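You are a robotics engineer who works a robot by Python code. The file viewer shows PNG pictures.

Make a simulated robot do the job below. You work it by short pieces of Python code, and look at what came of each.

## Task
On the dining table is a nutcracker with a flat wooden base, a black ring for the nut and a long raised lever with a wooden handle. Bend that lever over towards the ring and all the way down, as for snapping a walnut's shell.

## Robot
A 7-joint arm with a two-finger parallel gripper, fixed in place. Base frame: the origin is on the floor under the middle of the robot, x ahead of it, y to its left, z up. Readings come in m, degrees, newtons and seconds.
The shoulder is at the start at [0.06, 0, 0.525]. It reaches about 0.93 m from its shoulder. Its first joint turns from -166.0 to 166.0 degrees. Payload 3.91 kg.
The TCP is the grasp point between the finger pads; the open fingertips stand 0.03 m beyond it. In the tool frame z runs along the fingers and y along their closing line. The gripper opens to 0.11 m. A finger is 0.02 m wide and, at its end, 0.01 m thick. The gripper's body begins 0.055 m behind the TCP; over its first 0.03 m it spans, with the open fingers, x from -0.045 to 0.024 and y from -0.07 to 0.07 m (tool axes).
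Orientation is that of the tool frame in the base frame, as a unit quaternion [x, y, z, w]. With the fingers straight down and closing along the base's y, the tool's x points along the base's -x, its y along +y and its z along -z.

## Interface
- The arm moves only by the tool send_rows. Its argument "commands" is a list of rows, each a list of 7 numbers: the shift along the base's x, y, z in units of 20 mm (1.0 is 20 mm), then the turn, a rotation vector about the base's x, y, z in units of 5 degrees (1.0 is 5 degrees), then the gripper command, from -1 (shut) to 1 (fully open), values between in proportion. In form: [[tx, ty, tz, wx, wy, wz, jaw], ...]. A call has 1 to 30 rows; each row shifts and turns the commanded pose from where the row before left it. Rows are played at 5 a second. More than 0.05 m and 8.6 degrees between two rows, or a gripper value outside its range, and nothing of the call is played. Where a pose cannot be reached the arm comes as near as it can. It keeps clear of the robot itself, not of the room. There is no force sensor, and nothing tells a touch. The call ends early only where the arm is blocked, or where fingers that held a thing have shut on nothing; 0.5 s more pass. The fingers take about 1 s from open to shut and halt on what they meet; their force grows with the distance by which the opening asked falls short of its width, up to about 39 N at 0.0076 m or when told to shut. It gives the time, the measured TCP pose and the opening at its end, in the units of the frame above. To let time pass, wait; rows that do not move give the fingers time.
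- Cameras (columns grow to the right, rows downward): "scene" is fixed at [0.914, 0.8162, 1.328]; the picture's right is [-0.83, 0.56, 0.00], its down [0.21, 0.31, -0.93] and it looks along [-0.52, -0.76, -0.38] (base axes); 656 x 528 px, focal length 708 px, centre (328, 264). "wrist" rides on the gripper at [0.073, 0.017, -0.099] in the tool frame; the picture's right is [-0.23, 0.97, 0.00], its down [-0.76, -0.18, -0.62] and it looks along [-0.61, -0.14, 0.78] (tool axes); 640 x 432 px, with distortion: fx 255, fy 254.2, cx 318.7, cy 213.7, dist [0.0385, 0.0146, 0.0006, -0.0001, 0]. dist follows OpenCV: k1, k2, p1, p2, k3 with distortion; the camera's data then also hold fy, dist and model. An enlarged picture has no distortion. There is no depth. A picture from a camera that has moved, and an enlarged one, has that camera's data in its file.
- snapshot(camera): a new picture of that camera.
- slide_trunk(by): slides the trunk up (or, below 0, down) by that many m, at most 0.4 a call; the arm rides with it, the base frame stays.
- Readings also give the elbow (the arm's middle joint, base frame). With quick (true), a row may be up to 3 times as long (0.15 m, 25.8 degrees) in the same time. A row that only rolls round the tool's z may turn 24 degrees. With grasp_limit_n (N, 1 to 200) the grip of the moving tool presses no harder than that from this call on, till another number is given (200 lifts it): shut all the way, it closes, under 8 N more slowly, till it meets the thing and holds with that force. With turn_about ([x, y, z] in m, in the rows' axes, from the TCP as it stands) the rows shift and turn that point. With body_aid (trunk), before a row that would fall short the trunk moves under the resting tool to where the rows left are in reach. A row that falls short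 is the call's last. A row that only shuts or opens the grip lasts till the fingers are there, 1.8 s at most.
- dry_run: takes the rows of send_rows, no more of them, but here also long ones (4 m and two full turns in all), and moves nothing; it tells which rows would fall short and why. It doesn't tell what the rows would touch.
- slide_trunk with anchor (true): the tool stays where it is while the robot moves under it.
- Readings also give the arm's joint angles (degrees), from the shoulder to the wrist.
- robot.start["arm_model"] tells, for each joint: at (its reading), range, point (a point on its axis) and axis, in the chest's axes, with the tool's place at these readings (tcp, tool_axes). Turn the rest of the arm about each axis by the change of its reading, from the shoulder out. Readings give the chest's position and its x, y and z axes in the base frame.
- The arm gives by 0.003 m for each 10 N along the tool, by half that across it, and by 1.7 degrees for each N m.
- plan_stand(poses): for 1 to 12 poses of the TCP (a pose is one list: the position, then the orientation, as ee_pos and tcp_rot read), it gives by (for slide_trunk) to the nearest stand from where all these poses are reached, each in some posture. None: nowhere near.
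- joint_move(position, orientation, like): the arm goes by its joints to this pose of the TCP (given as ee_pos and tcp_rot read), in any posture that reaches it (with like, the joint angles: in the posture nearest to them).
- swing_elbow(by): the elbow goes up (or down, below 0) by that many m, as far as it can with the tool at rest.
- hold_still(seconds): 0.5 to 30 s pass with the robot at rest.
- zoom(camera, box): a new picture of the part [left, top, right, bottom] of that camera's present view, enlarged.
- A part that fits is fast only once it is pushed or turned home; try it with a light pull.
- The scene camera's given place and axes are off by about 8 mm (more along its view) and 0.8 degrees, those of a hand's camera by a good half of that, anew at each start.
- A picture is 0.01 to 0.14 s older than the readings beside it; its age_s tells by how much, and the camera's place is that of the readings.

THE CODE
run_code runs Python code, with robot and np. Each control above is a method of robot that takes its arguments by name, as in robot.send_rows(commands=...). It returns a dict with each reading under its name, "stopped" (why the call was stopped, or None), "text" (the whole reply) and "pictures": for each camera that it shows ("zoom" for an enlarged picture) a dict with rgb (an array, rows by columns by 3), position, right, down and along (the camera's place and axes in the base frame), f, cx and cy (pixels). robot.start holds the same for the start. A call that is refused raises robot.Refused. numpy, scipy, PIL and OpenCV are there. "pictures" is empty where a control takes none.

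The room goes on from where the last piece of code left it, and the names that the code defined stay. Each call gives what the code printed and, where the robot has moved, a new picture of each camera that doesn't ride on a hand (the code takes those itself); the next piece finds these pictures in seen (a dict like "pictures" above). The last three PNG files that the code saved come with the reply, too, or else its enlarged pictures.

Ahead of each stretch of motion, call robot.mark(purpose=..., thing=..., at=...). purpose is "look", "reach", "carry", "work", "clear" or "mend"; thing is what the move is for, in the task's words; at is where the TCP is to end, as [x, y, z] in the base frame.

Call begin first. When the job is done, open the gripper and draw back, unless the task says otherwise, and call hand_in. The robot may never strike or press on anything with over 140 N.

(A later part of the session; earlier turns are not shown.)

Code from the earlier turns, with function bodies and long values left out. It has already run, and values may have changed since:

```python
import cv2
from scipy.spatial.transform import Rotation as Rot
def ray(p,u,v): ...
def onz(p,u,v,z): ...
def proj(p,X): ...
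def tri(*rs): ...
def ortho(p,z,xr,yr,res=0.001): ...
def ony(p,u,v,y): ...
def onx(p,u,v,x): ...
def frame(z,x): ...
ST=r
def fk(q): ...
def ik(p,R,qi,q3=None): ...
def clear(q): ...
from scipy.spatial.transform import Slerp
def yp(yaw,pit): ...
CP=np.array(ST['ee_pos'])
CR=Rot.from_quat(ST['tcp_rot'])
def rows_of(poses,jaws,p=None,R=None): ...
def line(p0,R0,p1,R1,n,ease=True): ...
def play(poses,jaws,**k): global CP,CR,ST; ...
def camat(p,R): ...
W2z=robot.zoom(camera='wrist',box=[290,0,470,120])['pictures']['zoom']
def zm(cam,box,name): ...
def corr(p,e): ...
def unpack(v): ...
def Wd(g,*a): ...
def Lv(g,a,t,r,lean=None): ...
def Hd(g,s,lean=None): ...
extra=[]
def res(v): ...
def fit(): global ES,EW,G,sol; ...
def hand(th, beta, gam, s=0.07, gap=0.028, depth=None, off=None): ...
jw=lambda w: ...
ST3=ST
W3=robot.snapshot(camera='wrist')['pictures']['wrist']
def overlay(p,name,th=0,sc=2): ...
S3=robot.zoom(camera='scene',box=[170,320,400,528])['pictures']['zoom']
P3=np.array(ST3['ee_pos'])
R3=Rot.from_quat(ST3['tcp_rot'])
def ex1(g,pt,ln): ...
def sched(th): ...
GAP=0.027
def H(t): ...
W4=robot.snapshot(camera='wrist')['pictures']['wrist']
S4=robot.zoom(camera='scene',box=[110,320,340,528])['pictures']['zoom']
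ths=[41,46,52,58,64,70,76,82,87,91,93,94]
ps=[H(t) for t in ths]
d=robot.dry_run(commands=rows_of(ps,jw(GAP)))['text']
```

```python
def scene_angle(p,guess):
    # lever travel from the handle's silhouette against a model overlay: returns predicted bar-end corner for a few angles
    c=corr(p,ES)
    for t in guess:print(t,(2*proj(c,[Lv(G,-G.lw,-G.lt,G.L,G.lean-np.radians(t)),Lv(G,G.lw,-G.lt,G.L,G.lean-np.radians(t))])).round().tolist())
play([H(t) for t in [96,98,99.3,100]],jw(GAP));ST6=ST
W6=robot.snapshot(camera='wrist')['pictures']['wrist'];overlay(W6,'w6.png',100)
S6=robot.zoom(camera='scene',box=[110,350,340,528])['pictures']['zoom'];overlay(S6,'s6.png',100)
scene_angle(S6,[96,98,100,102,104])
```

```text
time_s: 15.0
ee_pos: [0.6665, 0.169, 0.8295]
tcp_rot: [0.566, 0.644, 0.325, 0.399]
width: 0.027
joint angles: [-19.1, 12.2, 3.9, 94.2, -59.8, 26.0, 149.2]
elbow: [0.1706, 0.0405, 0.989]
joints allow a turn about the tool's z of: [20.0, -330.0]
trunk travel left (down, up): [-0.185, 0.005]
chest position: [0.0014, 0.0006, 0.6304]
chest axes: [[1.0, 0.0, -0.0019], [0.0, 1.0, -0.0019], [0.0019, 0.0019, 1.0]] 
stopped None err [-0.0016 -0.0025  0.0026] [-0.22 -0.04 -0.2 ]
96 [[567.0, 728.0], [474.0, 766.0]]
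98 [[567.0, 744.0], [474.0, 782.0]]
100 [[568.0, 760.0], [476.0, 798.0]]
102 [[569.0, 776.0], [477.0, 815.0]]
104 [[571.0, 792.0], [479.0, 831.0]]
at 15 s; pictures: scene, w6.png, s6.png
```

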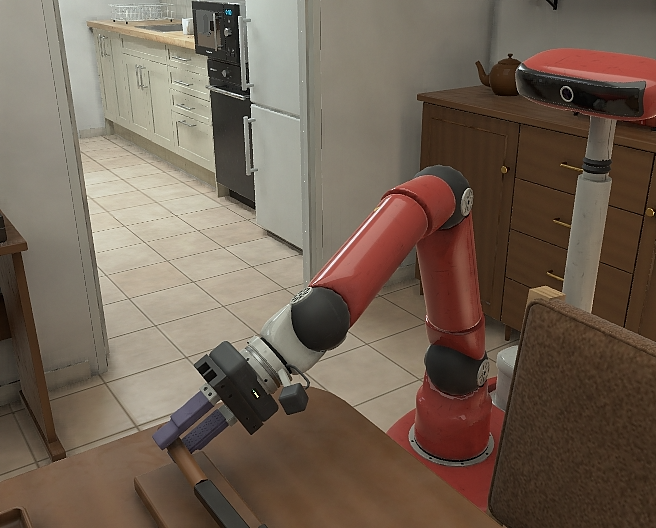

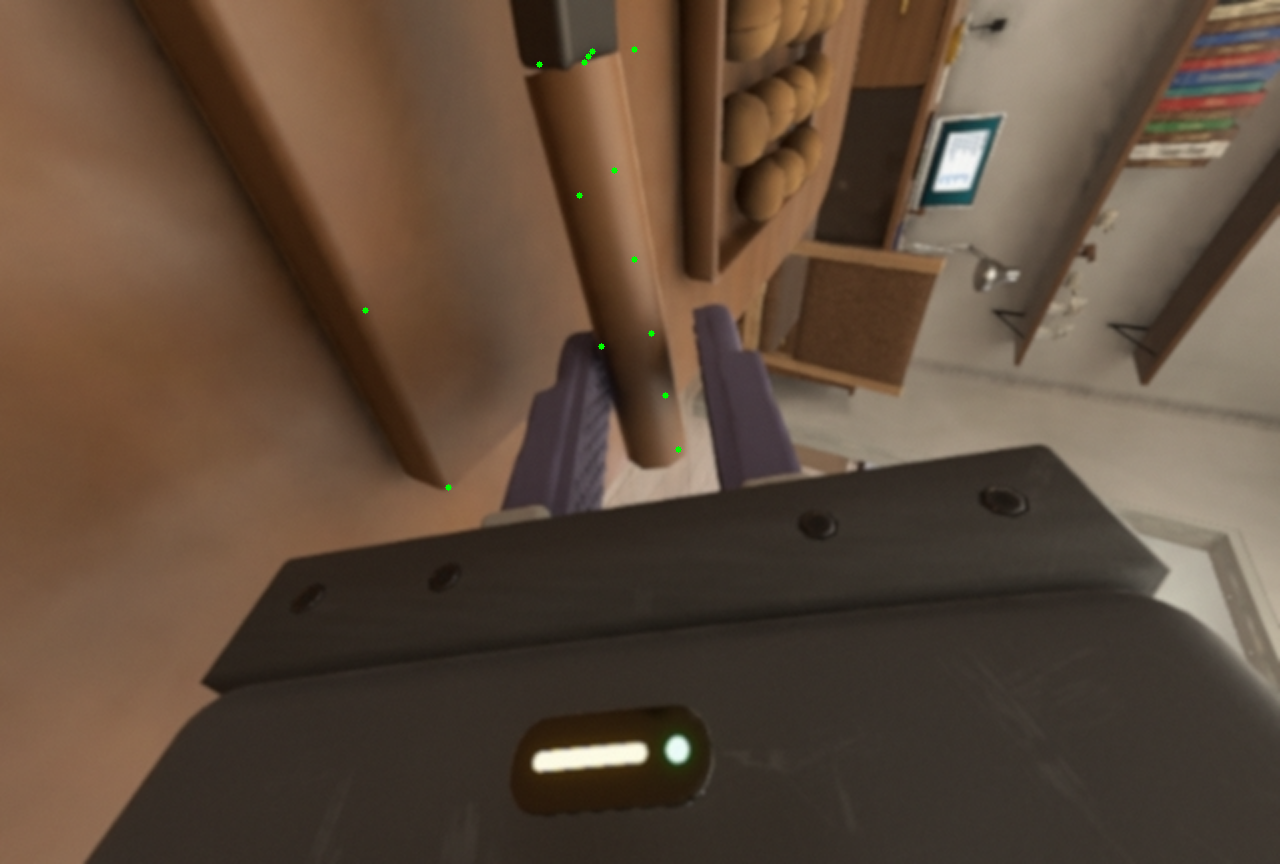

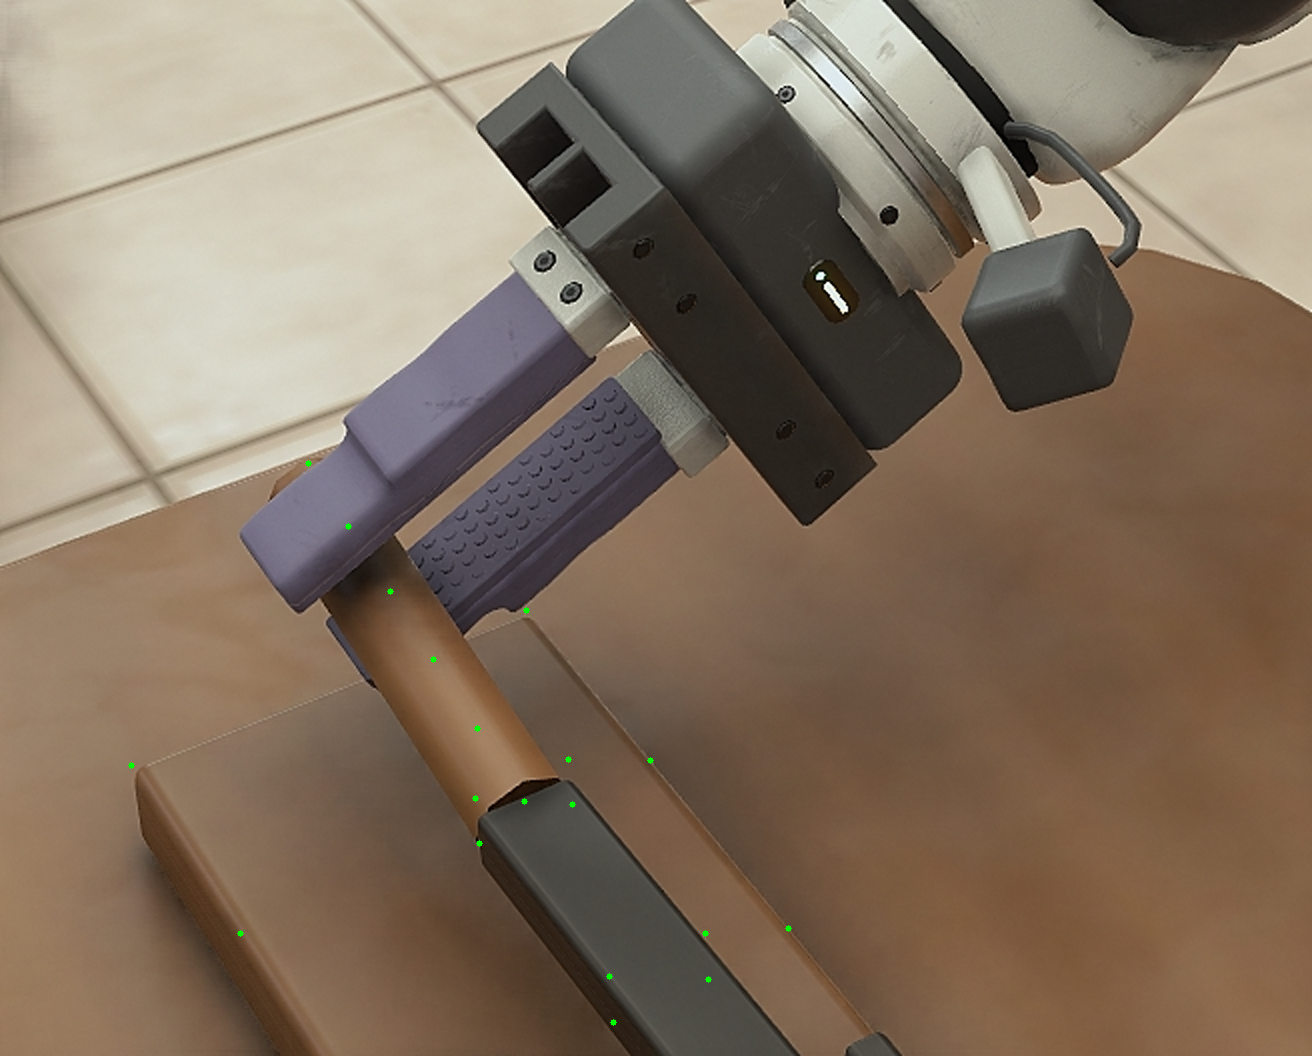

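```python
play([H(t) for t in [101.5,103,104]],jw(GAP));ST7=ST
W7=robot.snapshot(camera='wrist')['pictures']['wrist'];overlay(W7,'w7.png',104)
S7=robot.zoom(camera='scene',box=[110,350,340,528])['pictures']['zoom'];overlay(S7,'s7.png',104)
scene_angle(S7,[102,104,106,108])
```

```text
time_s: 15.9
ee_pos: [0.6668, 0.1699, 0.8182]
tcp_rot: [0.577, 0.633, 0.35, 0.38]
width: 0.0271
joint angles: [-19.3, 12.1, 2.6, 96.3, -61.4, 22.1, 154.7]
elbow: [0.1706, 0.0405, 0.989]
joints allow a turn about the tool's z of: [20.0, -330.0]
trunk travel left (down, up): [-0.185, 0.005]
chest position: [0.0012, 0.0006, 0.6305]
chest axes: [[1.0, 0.0001, -0.0015], [-0.0001, 1.0, -0.0019], [0.0015, 0.0019, 1.0]] 
stopped None err [-0.0013 -0.0011  0.004 ] [-0.23 -0.34  0.12]
102 [[569.0, 776.0], [477.0, 815.0]]
104 [[571.0, 792.0], [479.0, 831.0]]
106 [[573.0, 809.0], [481.0, 848.0]]
108 [[575.0, 827.0], [483.0, 866.0]]
at 16 s; pictures: scene, w7.png, s7.png
```

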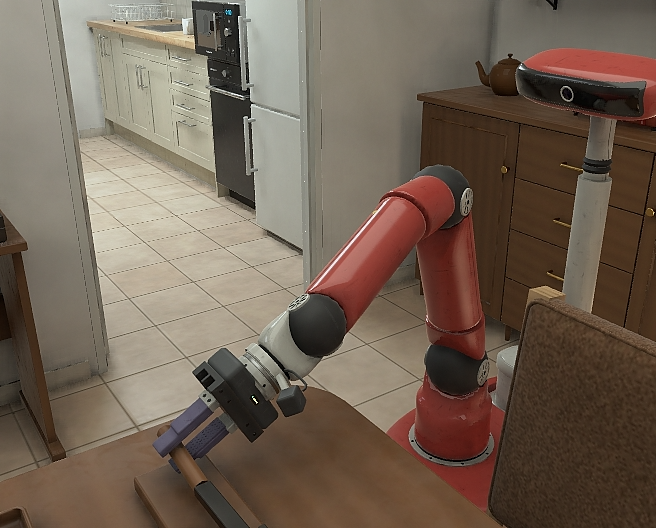

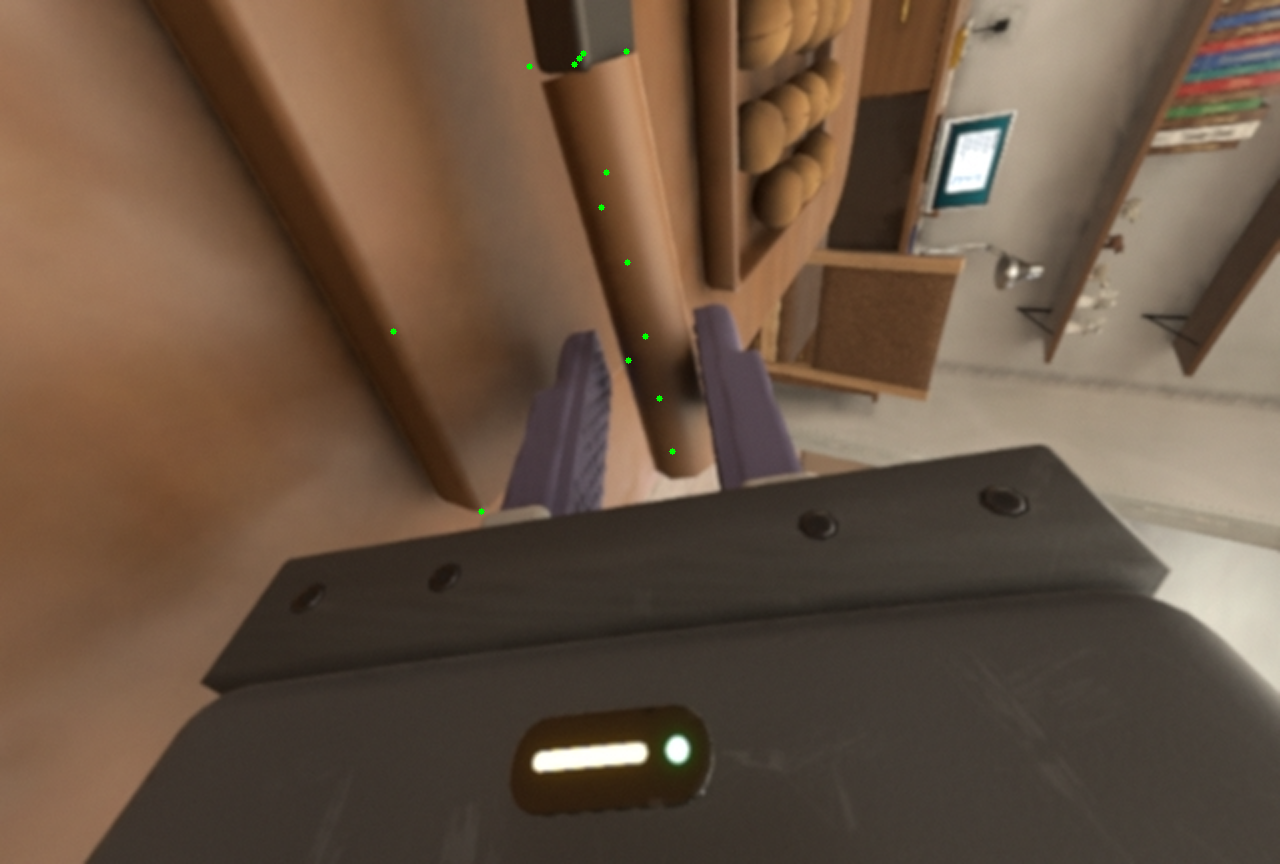

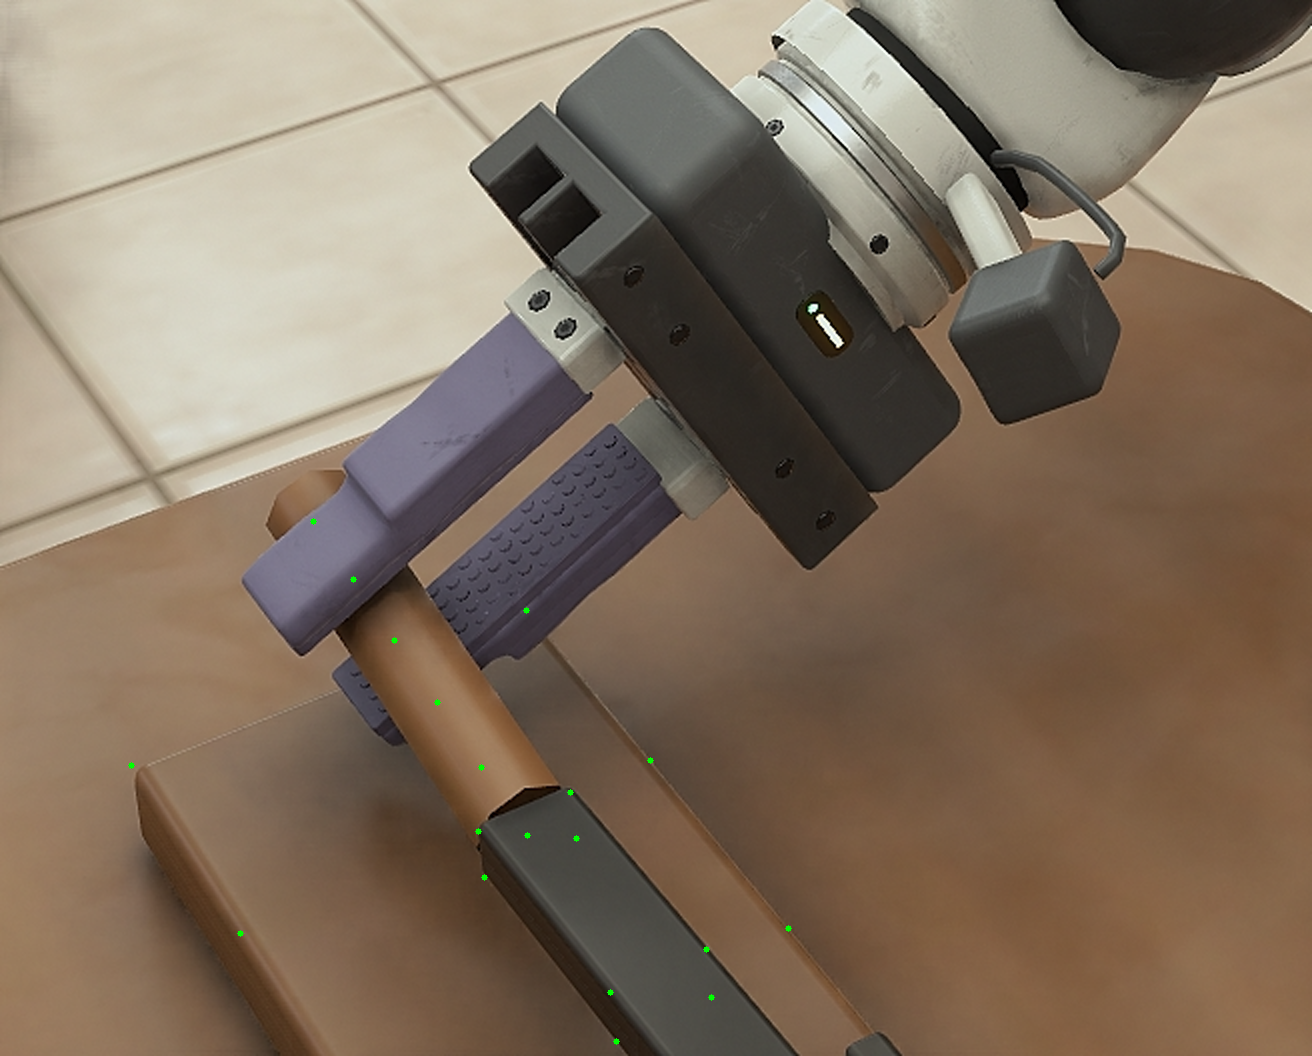

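```python
play([H(t) for t in [104.7,105.3]],jw(GAP));ST8=ST
W8=robot.snapshot(camera='wrist')['pictures']['wrist'];overlay(W8,'w8.png',103)
S8=robot.zoom(camera='scene',box=[110,350,340,528])['pictures']['zoom'];overlay(S8,'s8.png',103)
```

```text
time_s: 16.7
ee_pos: [0.6662, 0.169, 0.8151]
tcp_rot: [0.581, 0.629, 0.358, 0.374]
width: 0.0278
joint angles: [-19.3, 12.1, 2.2, 96.8, -61.9, 20.8, 156.2]
elbow: [0.1706, 0.0405, 0.989]
joints allow a turn about the tool's z of: [120.0, -330.0]
trunk travel left (down, up): [-0.185, 0.005]
chest position: [0.0016, 0.0018, 0.6307]
chest axes: [[1.0, 0.0, -0.001], [0.0, 1.0, -0.0018], [0.001, 0.0018, 1.0]] 
stopped None err [-0.0019 -0.002   0.005 ] [-0.22 -0.45  0.14]
at 17 s; pictures: scene, w8.png, s8.png
```

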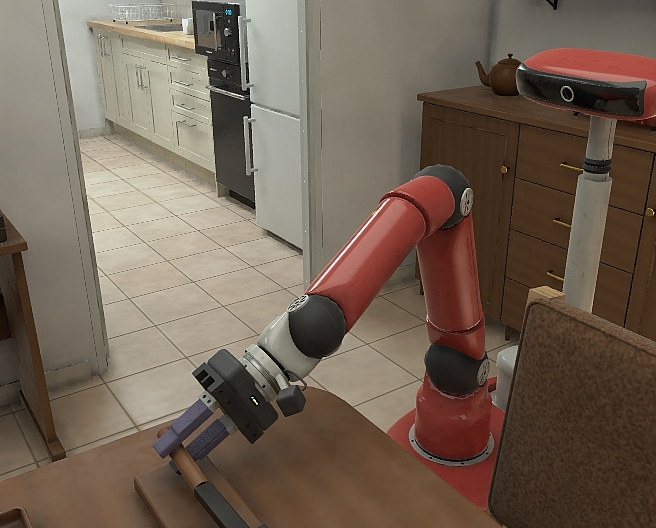

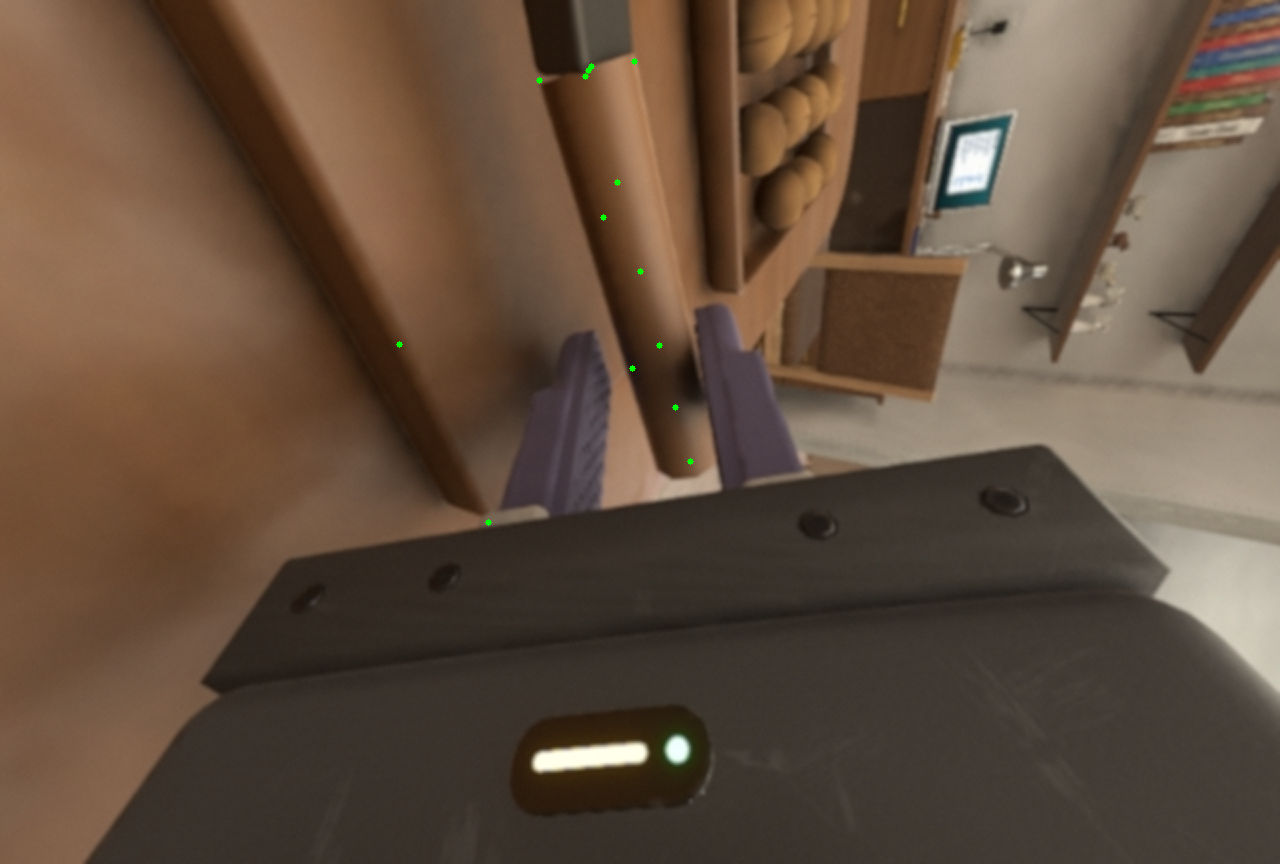

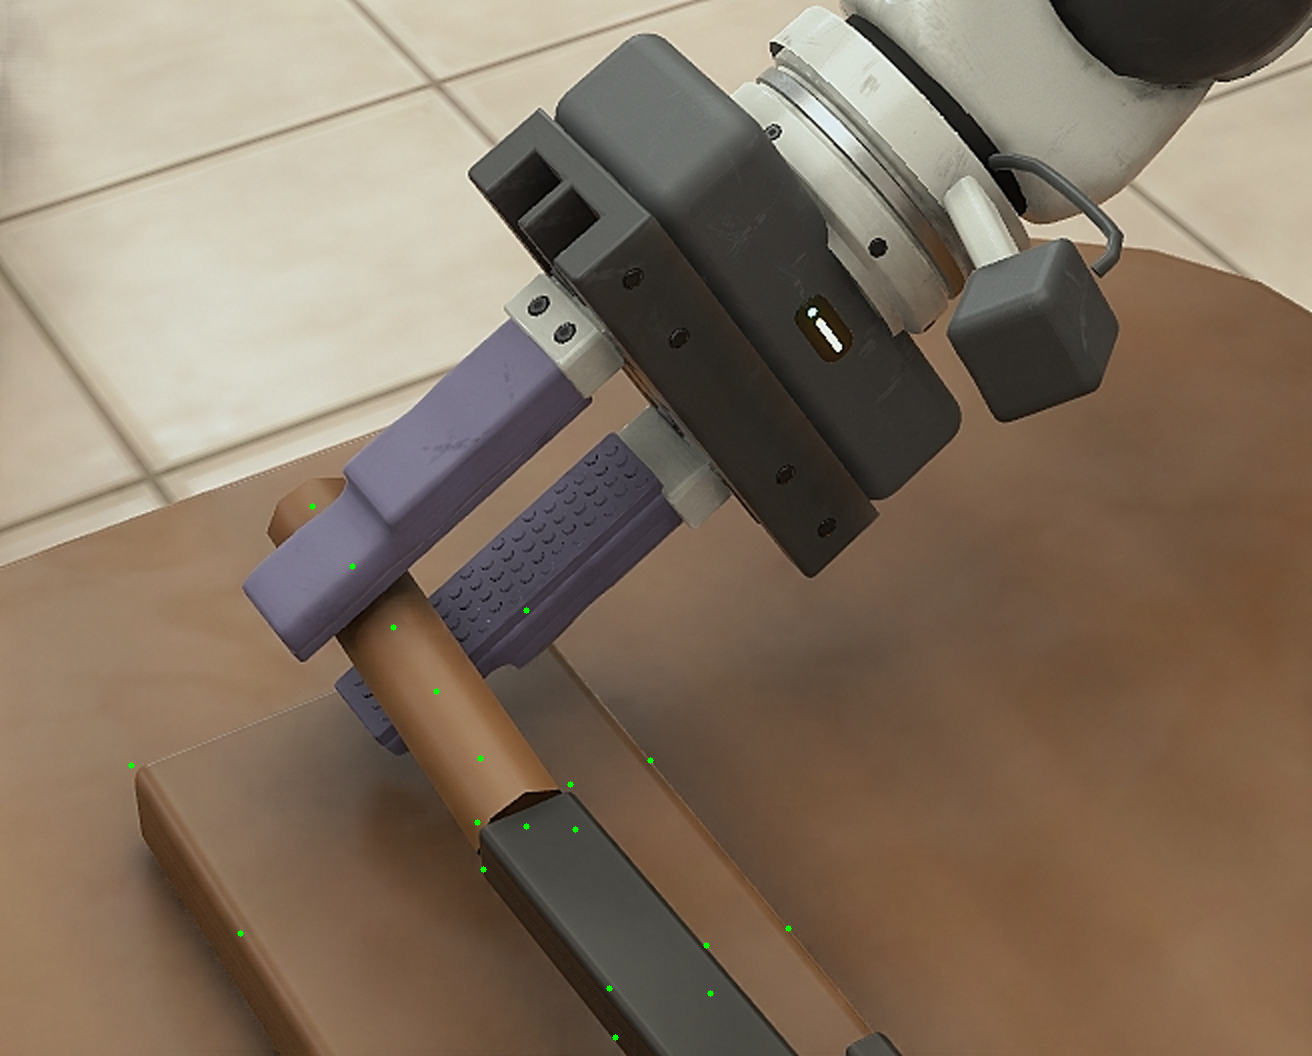

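```python
def lever_shift(a,b):
    # shift of the bar's end between two enlarged scene pictures, in degrees of lever travel
    A=cv2.cvtColor(np.array(a['rgb']),cv2.COLOR_RGB2GRAY);B=cv2.cvtColor(np.array(b['rgb']),cv2.COLOR_RGB2GRAY)
    up=lambda x:cv2.resize(x,None,fx=4,fy=4,interpolation=cv2.INTER_CUBIC)
    m=cv2.matchTemplate(up(B[360:480,225:305]),up(A[380:420,240:288]),cv2.TM_CCOEFF_NORMED)
    _,sc,_,(x,y)=cv2.minMaxLoc(m);return round((y/4-20)/4.15,2),round(sc,2)
GAP=0.021
play([H(t) for t in [106,106.8,107.6]],jw(GAP));ST9=ST
W9=robot.snapshot(camera='wrist')['pictures']['wrist'];overlay(W9,'w9.png',104)
S9=robot.zoom(camera='scene',box=[110,350,340,528])['pictures']['zoom'];overlay(S9,'s9.png',104)
print([lever_shift(S6,x) for x in(S6,S7,S8,S9)])
```

```text
time_s: 17.5
ee_pos: [0.6667, 0.1698, 0.8171]
tcp_rot: [0.585, 0.62, 0.373, 0.365]
width: 0.0229
joint angles: [-19.4, 12.1, 1.7, 97.1, -62.4, 19.1, 158.5]
elbow: [0.1669, 0.0406, 0.9882]
joints allow a turn about the tool's z of: [120.0, -340.0]
trunk travel left (down, up): [-0.185, 0.005]
chest position: [0.0011, 0.0017, 0.6308]
chest axes: [[1.0, 0.0, -0.0002], [0.0, 1.0, -0.0015], [0.0002, 0.0015, 1.0]] 
stopped None err [-0.0028 -0.0015  0.0117] [-0.3  -1.02  0.24]
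[(0.0, 1.0), (0.9, 0.99), (1.39, 0.98), (1.75, 0.99)]
at 18 s; pictures: scene, w9.png, s9.png
```

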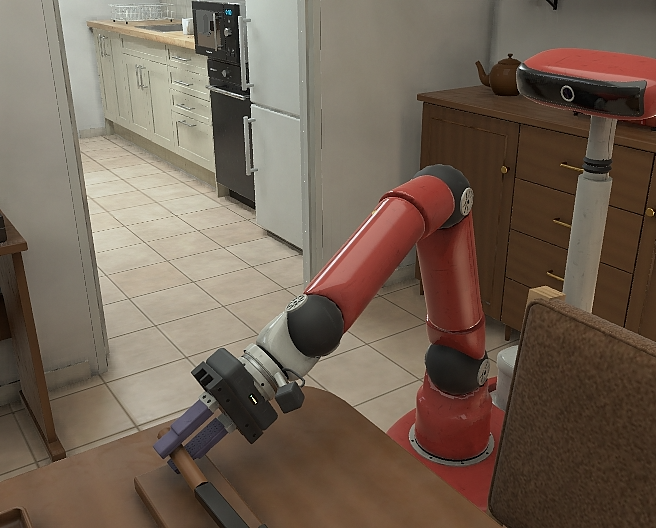

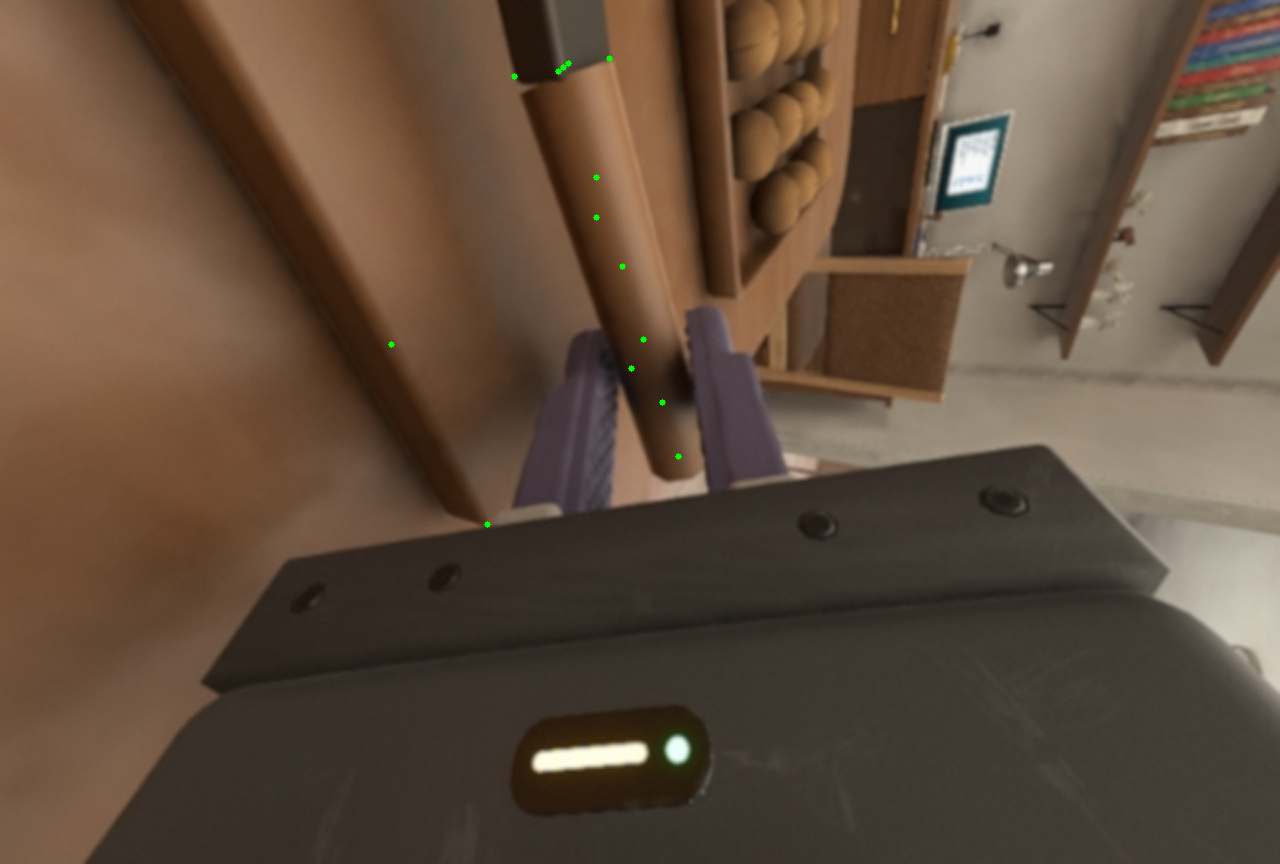

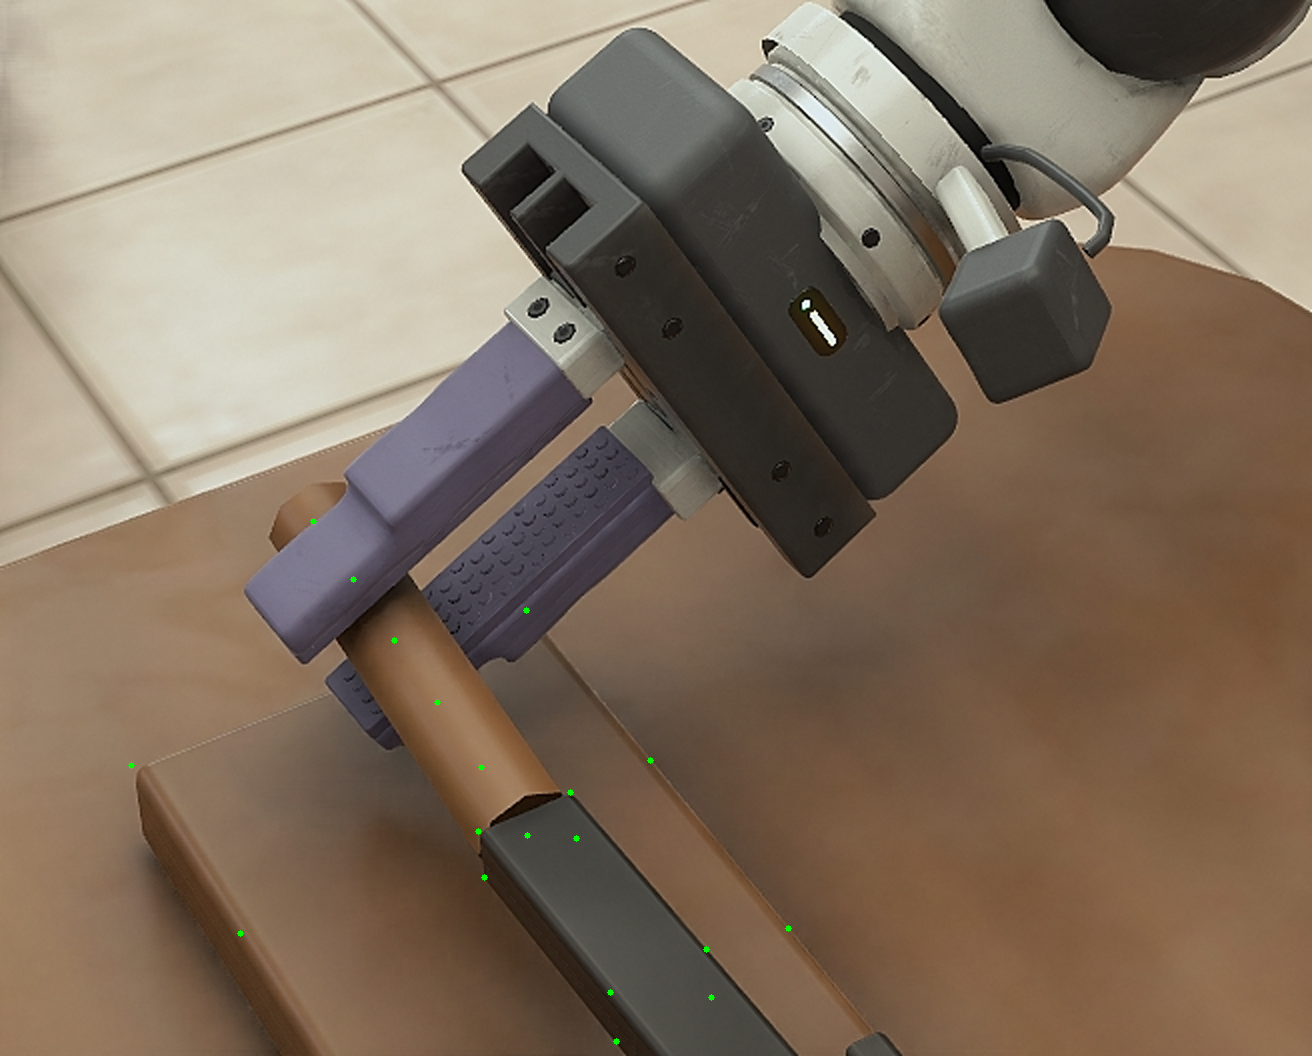

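```python
a=zm('scene',[200,470,290,528],'a.png')
b=zm('wrist',[330,0,480,130],'b.png')
print(CR.inv().apply(np.array(ST['ee_pos'])-CP-np.array([-0.0015,-0.002,0.0023])))
```

```text
[ 0.00046125  0.00770465 -0.00551921]
at 18 s; pictures: a.png, b.png
```

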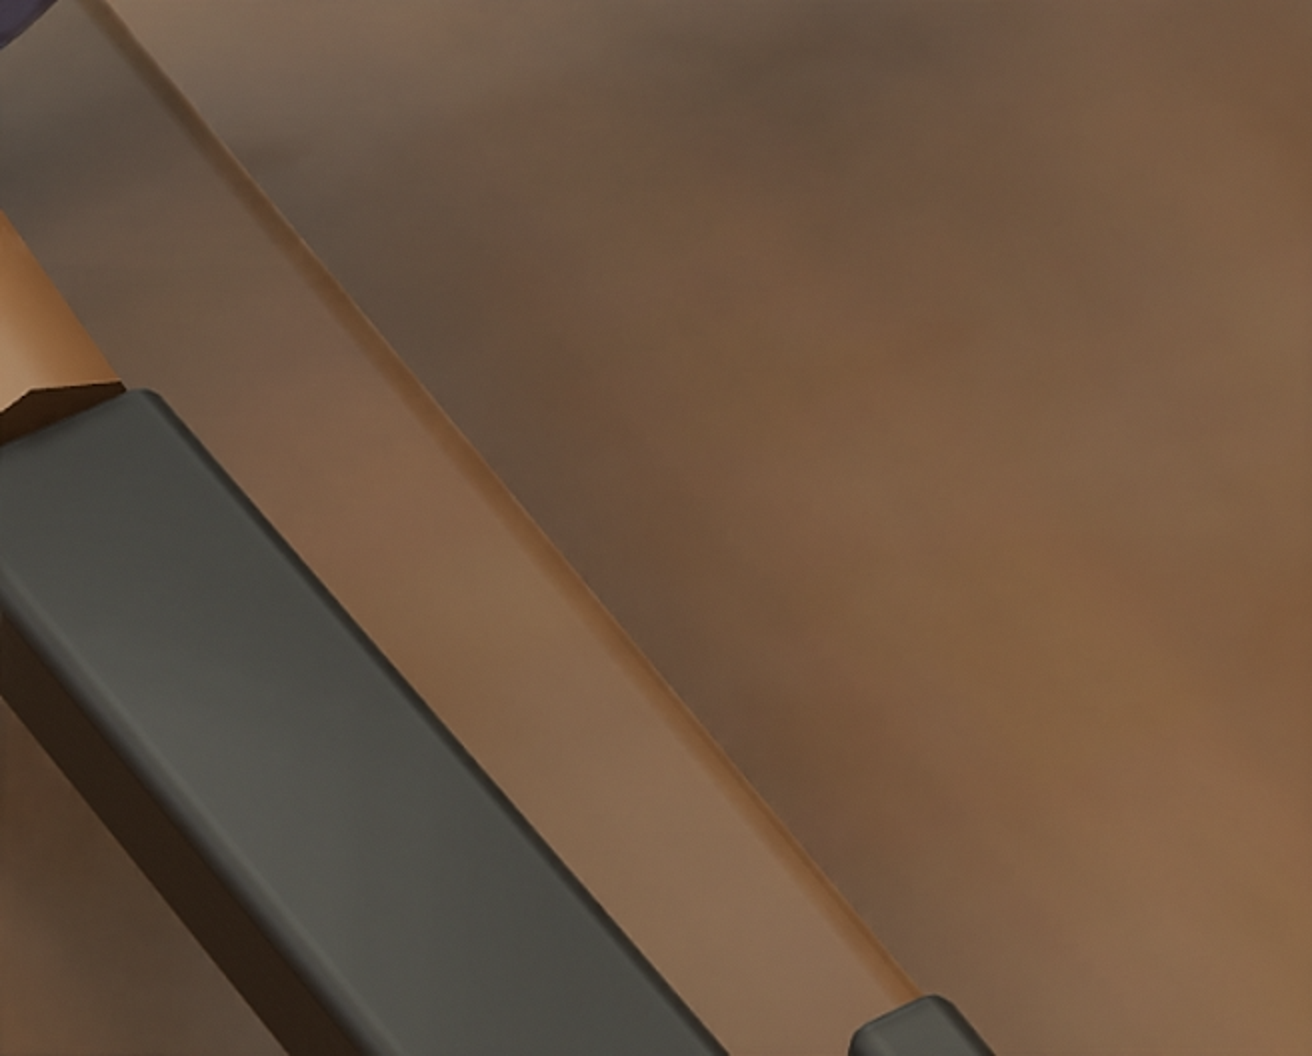

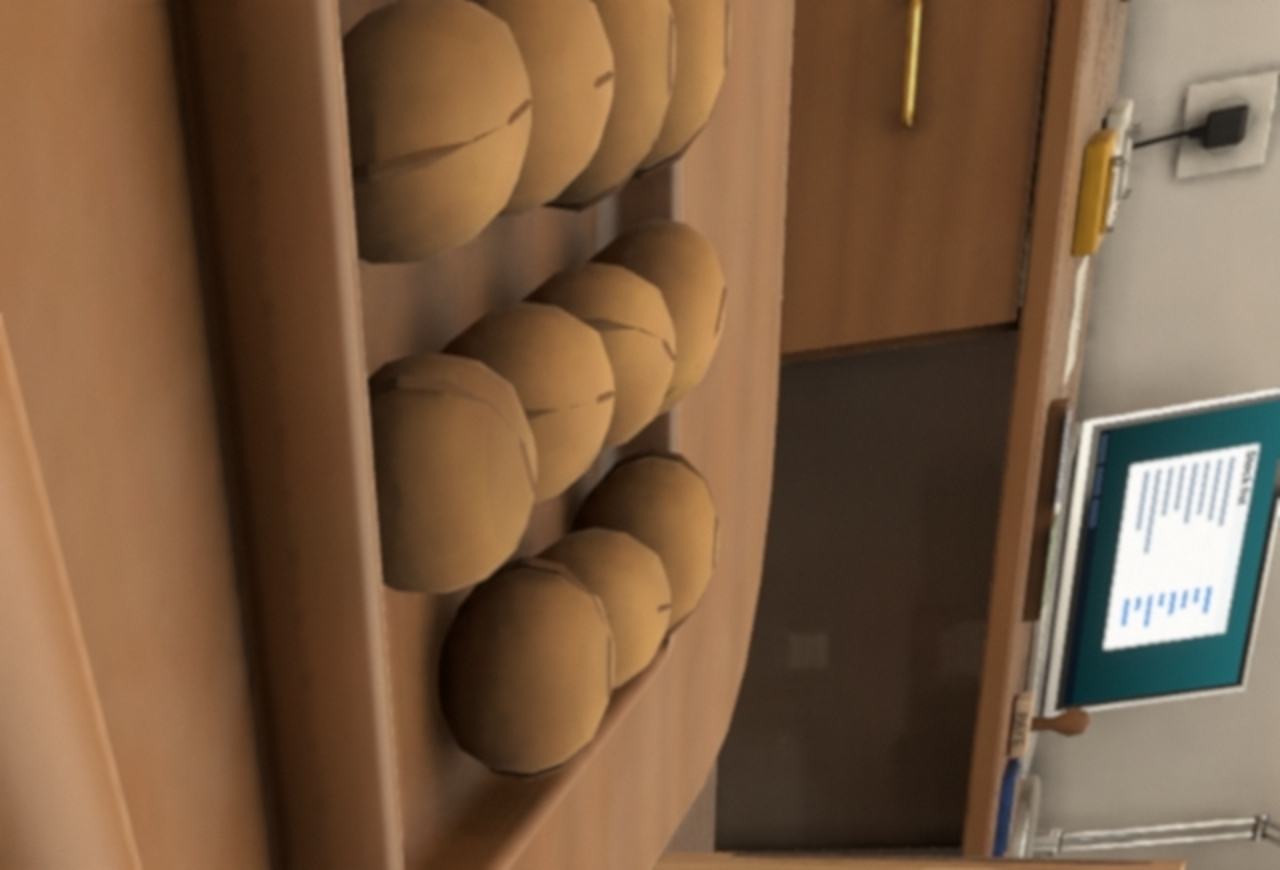

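```python
p1,R1=hand(103.0,28,3,depth=0.0105,off=0);p1=p1-np.array([0,0,0.002])
zt=R1.apply([0,0,1])
pE=np.array([0.555,0.20,0.91]);RE=Rot.from_euler('z',14,degrees=True)*Rot.from_euler('y',8,degrees=True)*R1
mid=line(CP,CR,p1,R1,2,False)
ps=mid+[(p1-0.008*zt,R1),(p1-0.022*zt,R1),(p1-0.04*zt,R1)]
sl=Slerp([0,1],Rot.concatenate([R1,RE]));pb=ps[-1][0]
ps+=[(pb+(pE-pb)*k,sl(k)) for k in(0.19,0.4,0.61,0.8,0.93,1)]
ws=[0.026,0.031,0.031,0.031,0.035,0.05,0.07,0.09,0.11,0.11,0.11]
q=np.array(ST['joint angles'])
for (a,b),w in zip(ps,ws):
    q,e=ik(a,b,q);print((a+b.apply([0,-w/2-0.01,0.03])).round(3),q.round(),round(clear(q),3))
d=robot.dry_run(commands=rows_of(ps,jw(np.array(ws))))['text'];print(d)
if 'every row' in d:
    robot.mark(purpose='clear',thing='nutcracker lever',at=pE.tolist())
    play(ps,np.clip(jw(np.array(ws)),-1,1))
    W10=robot.snapshot(camera='wrist')['pictures']['wrist'];overlay(W10,'w10.png',103)
    S10=robot.zoom(camera='scene',box=[110,350,340,528])['pictures']['zoom'];overlay(S10,'s10.png',103)
    print(lever_shift(S6,S10))
    u,v=proj(corr(W10,EW),[0.68,0.305,0.79])[0];print(u,v)
    v0=int(max(0,v-50));zm('wrist',[int(u-75),v0,int(u+75),v0+100],'n.png')
```

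```text
[0.686 0.17  0.777] [-19.  13.   2.  96. -61.  21. 156.] 0.177
[0.685 0.169 0.781] [-19.  13.   3.  95. -61.  23. 153.] 0.176
[0.678 0.169 0.785] [-19.  12.   3.  96. -60.  23. 153.] 0.175
[0.666 0.169 0.792] [-20.  10.   4.  97. -60.  24. 153.] 0.172
[0.649 0.169 0.799] [-20.   8.   4.  99. -59.  25. 152.] 0.169
[0.629 0.174 0.806] [-18.   5.   6.  99. -49.  26. 141.] 0.17
[0.606 0.178 0.812] [-17.   3.   7.  98. -39.  27. 130.] 0.173
[0.583 0.182 0.819] [-17.   1.   8.  97. -30.  29. 119.] 0.176
[0.561 0.185 0.825] [-17.  -1.   8.  96. -22.  32. 111.] 0.18
[0.549 0.188 0.835] [-18.  -2.   8.  95. -18.  34. 106.] 0.183
[0.543 0.19  0.84 ] [-18.  -2.   7.  94. -16.  36. 104.] 0.186
every row is in reach
time_s: 20.6
ee_pos: [0.5539, 0.1976, 0.9113]
tcp_rot: [0.513, 0.728, 0.342, 0.3]
width: 0.11
joint angles: [-16.9, -2.7, 8.0, 94.4, -15.3, 35.8, 103.5]
elbow: [0.0771, 0.0096, 1.007]
joints allow a turn about the tool's z of: [70.0, -270.0]
trunk travel left (down, up): [-0.185, 0.005]
chest position: [0.0016, 0.0018, 0.6306]
chest axes: [[1.0, 0.0, -0.0011], [0.0, 1.0, -0.0017], [0.0011, 0.0017, 1.0]] 
stopped None err [-0.0011 -0.0024  0.0013] [-0.07 -0.29 -0.07]
(0.48, 0.97)
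303.3405954760796 13.449541434543619
at 21 s; pictures: scene, w10.png, s10.png, n.png
```

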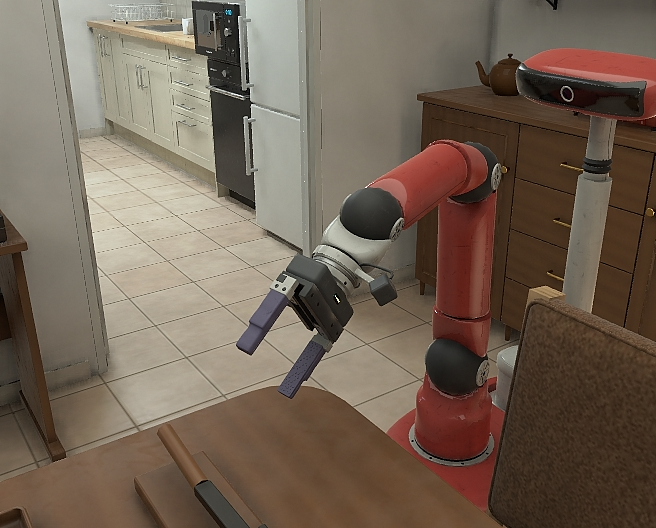

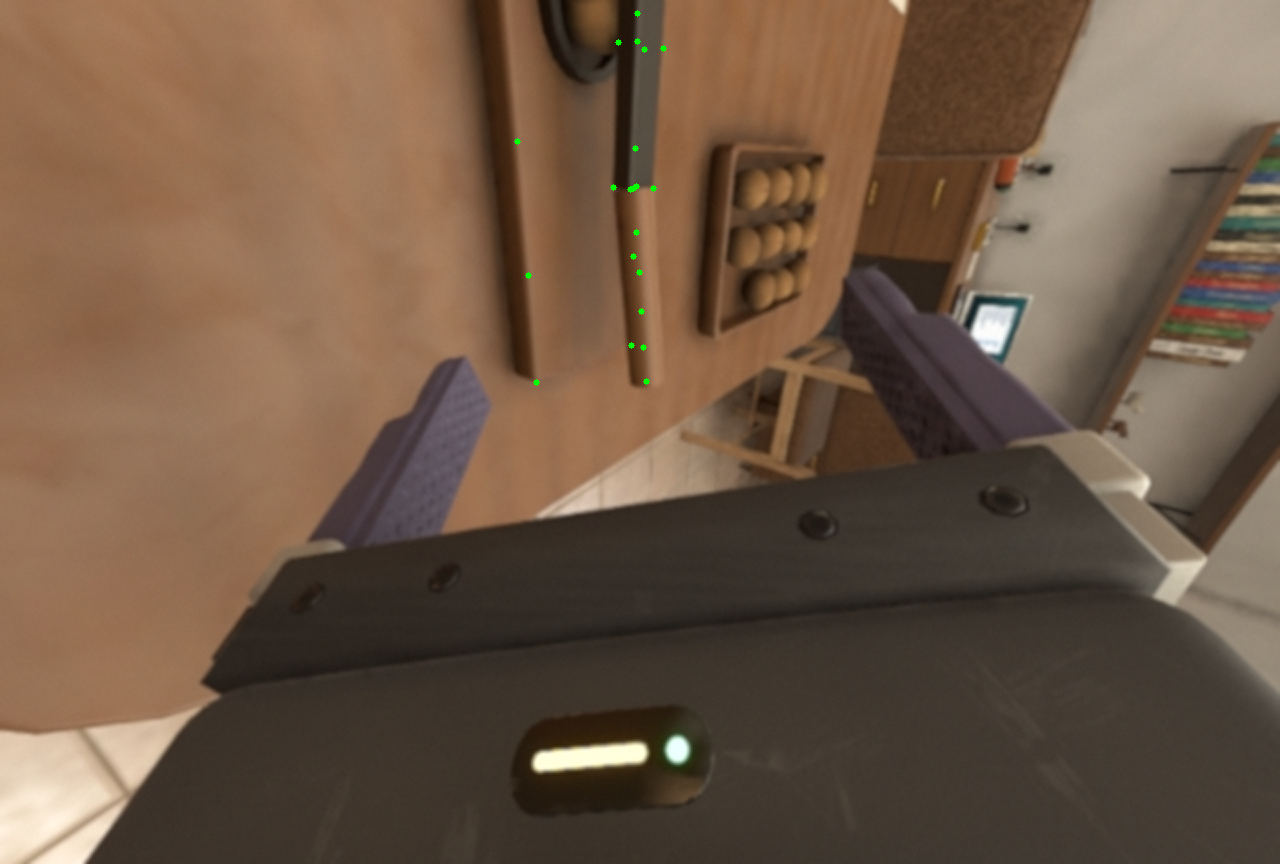

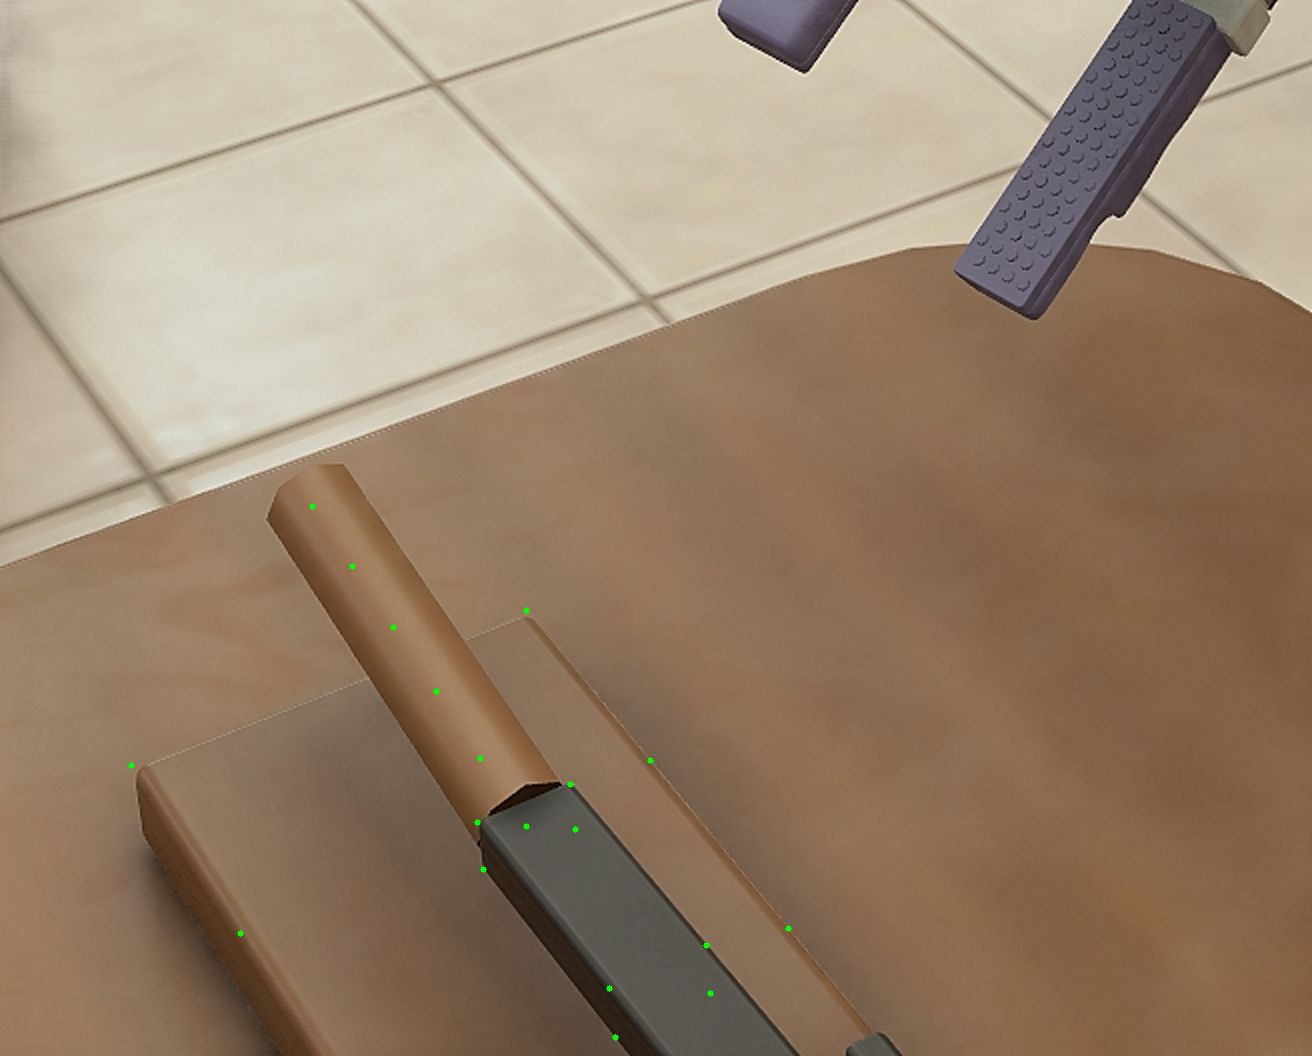

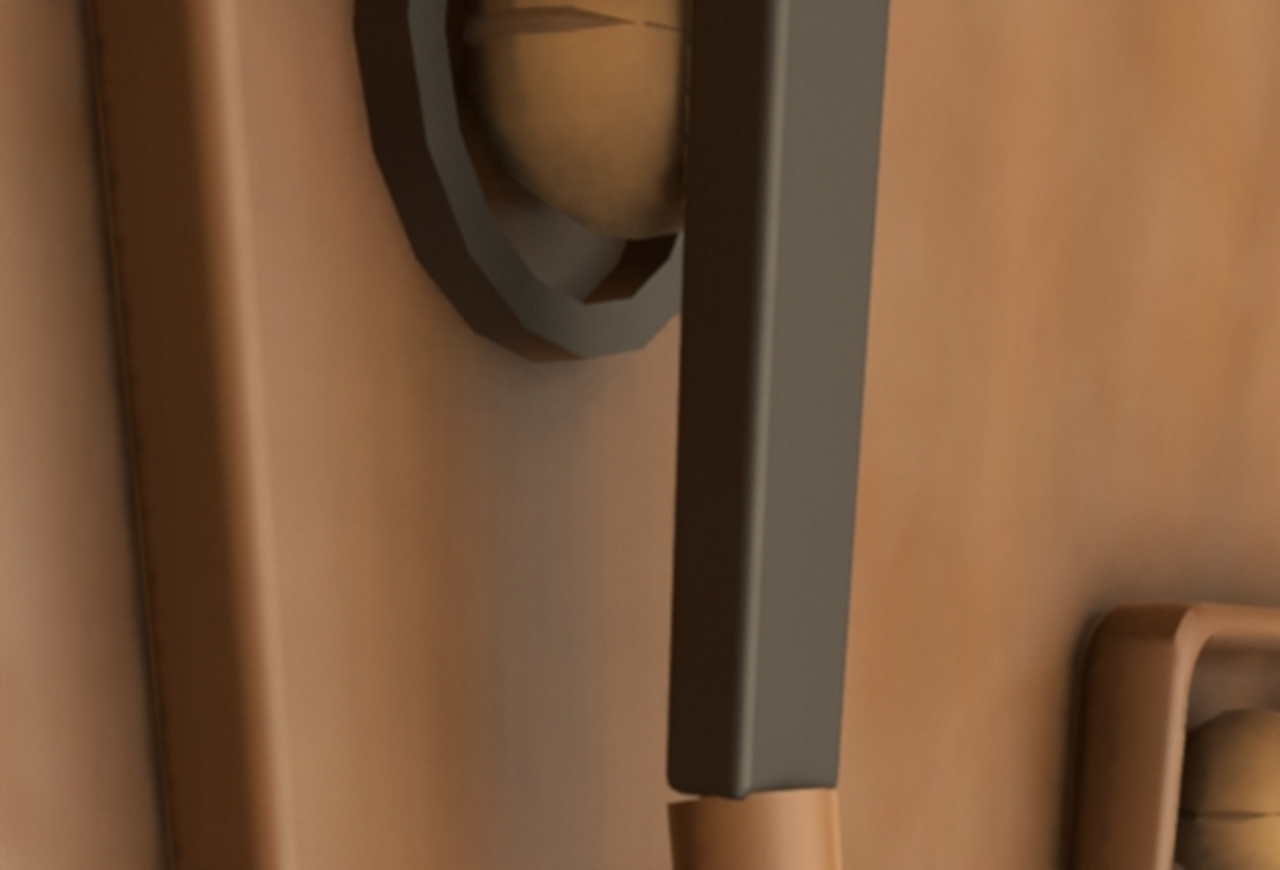

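Request:
hand_in()

```text
Handed in.
```

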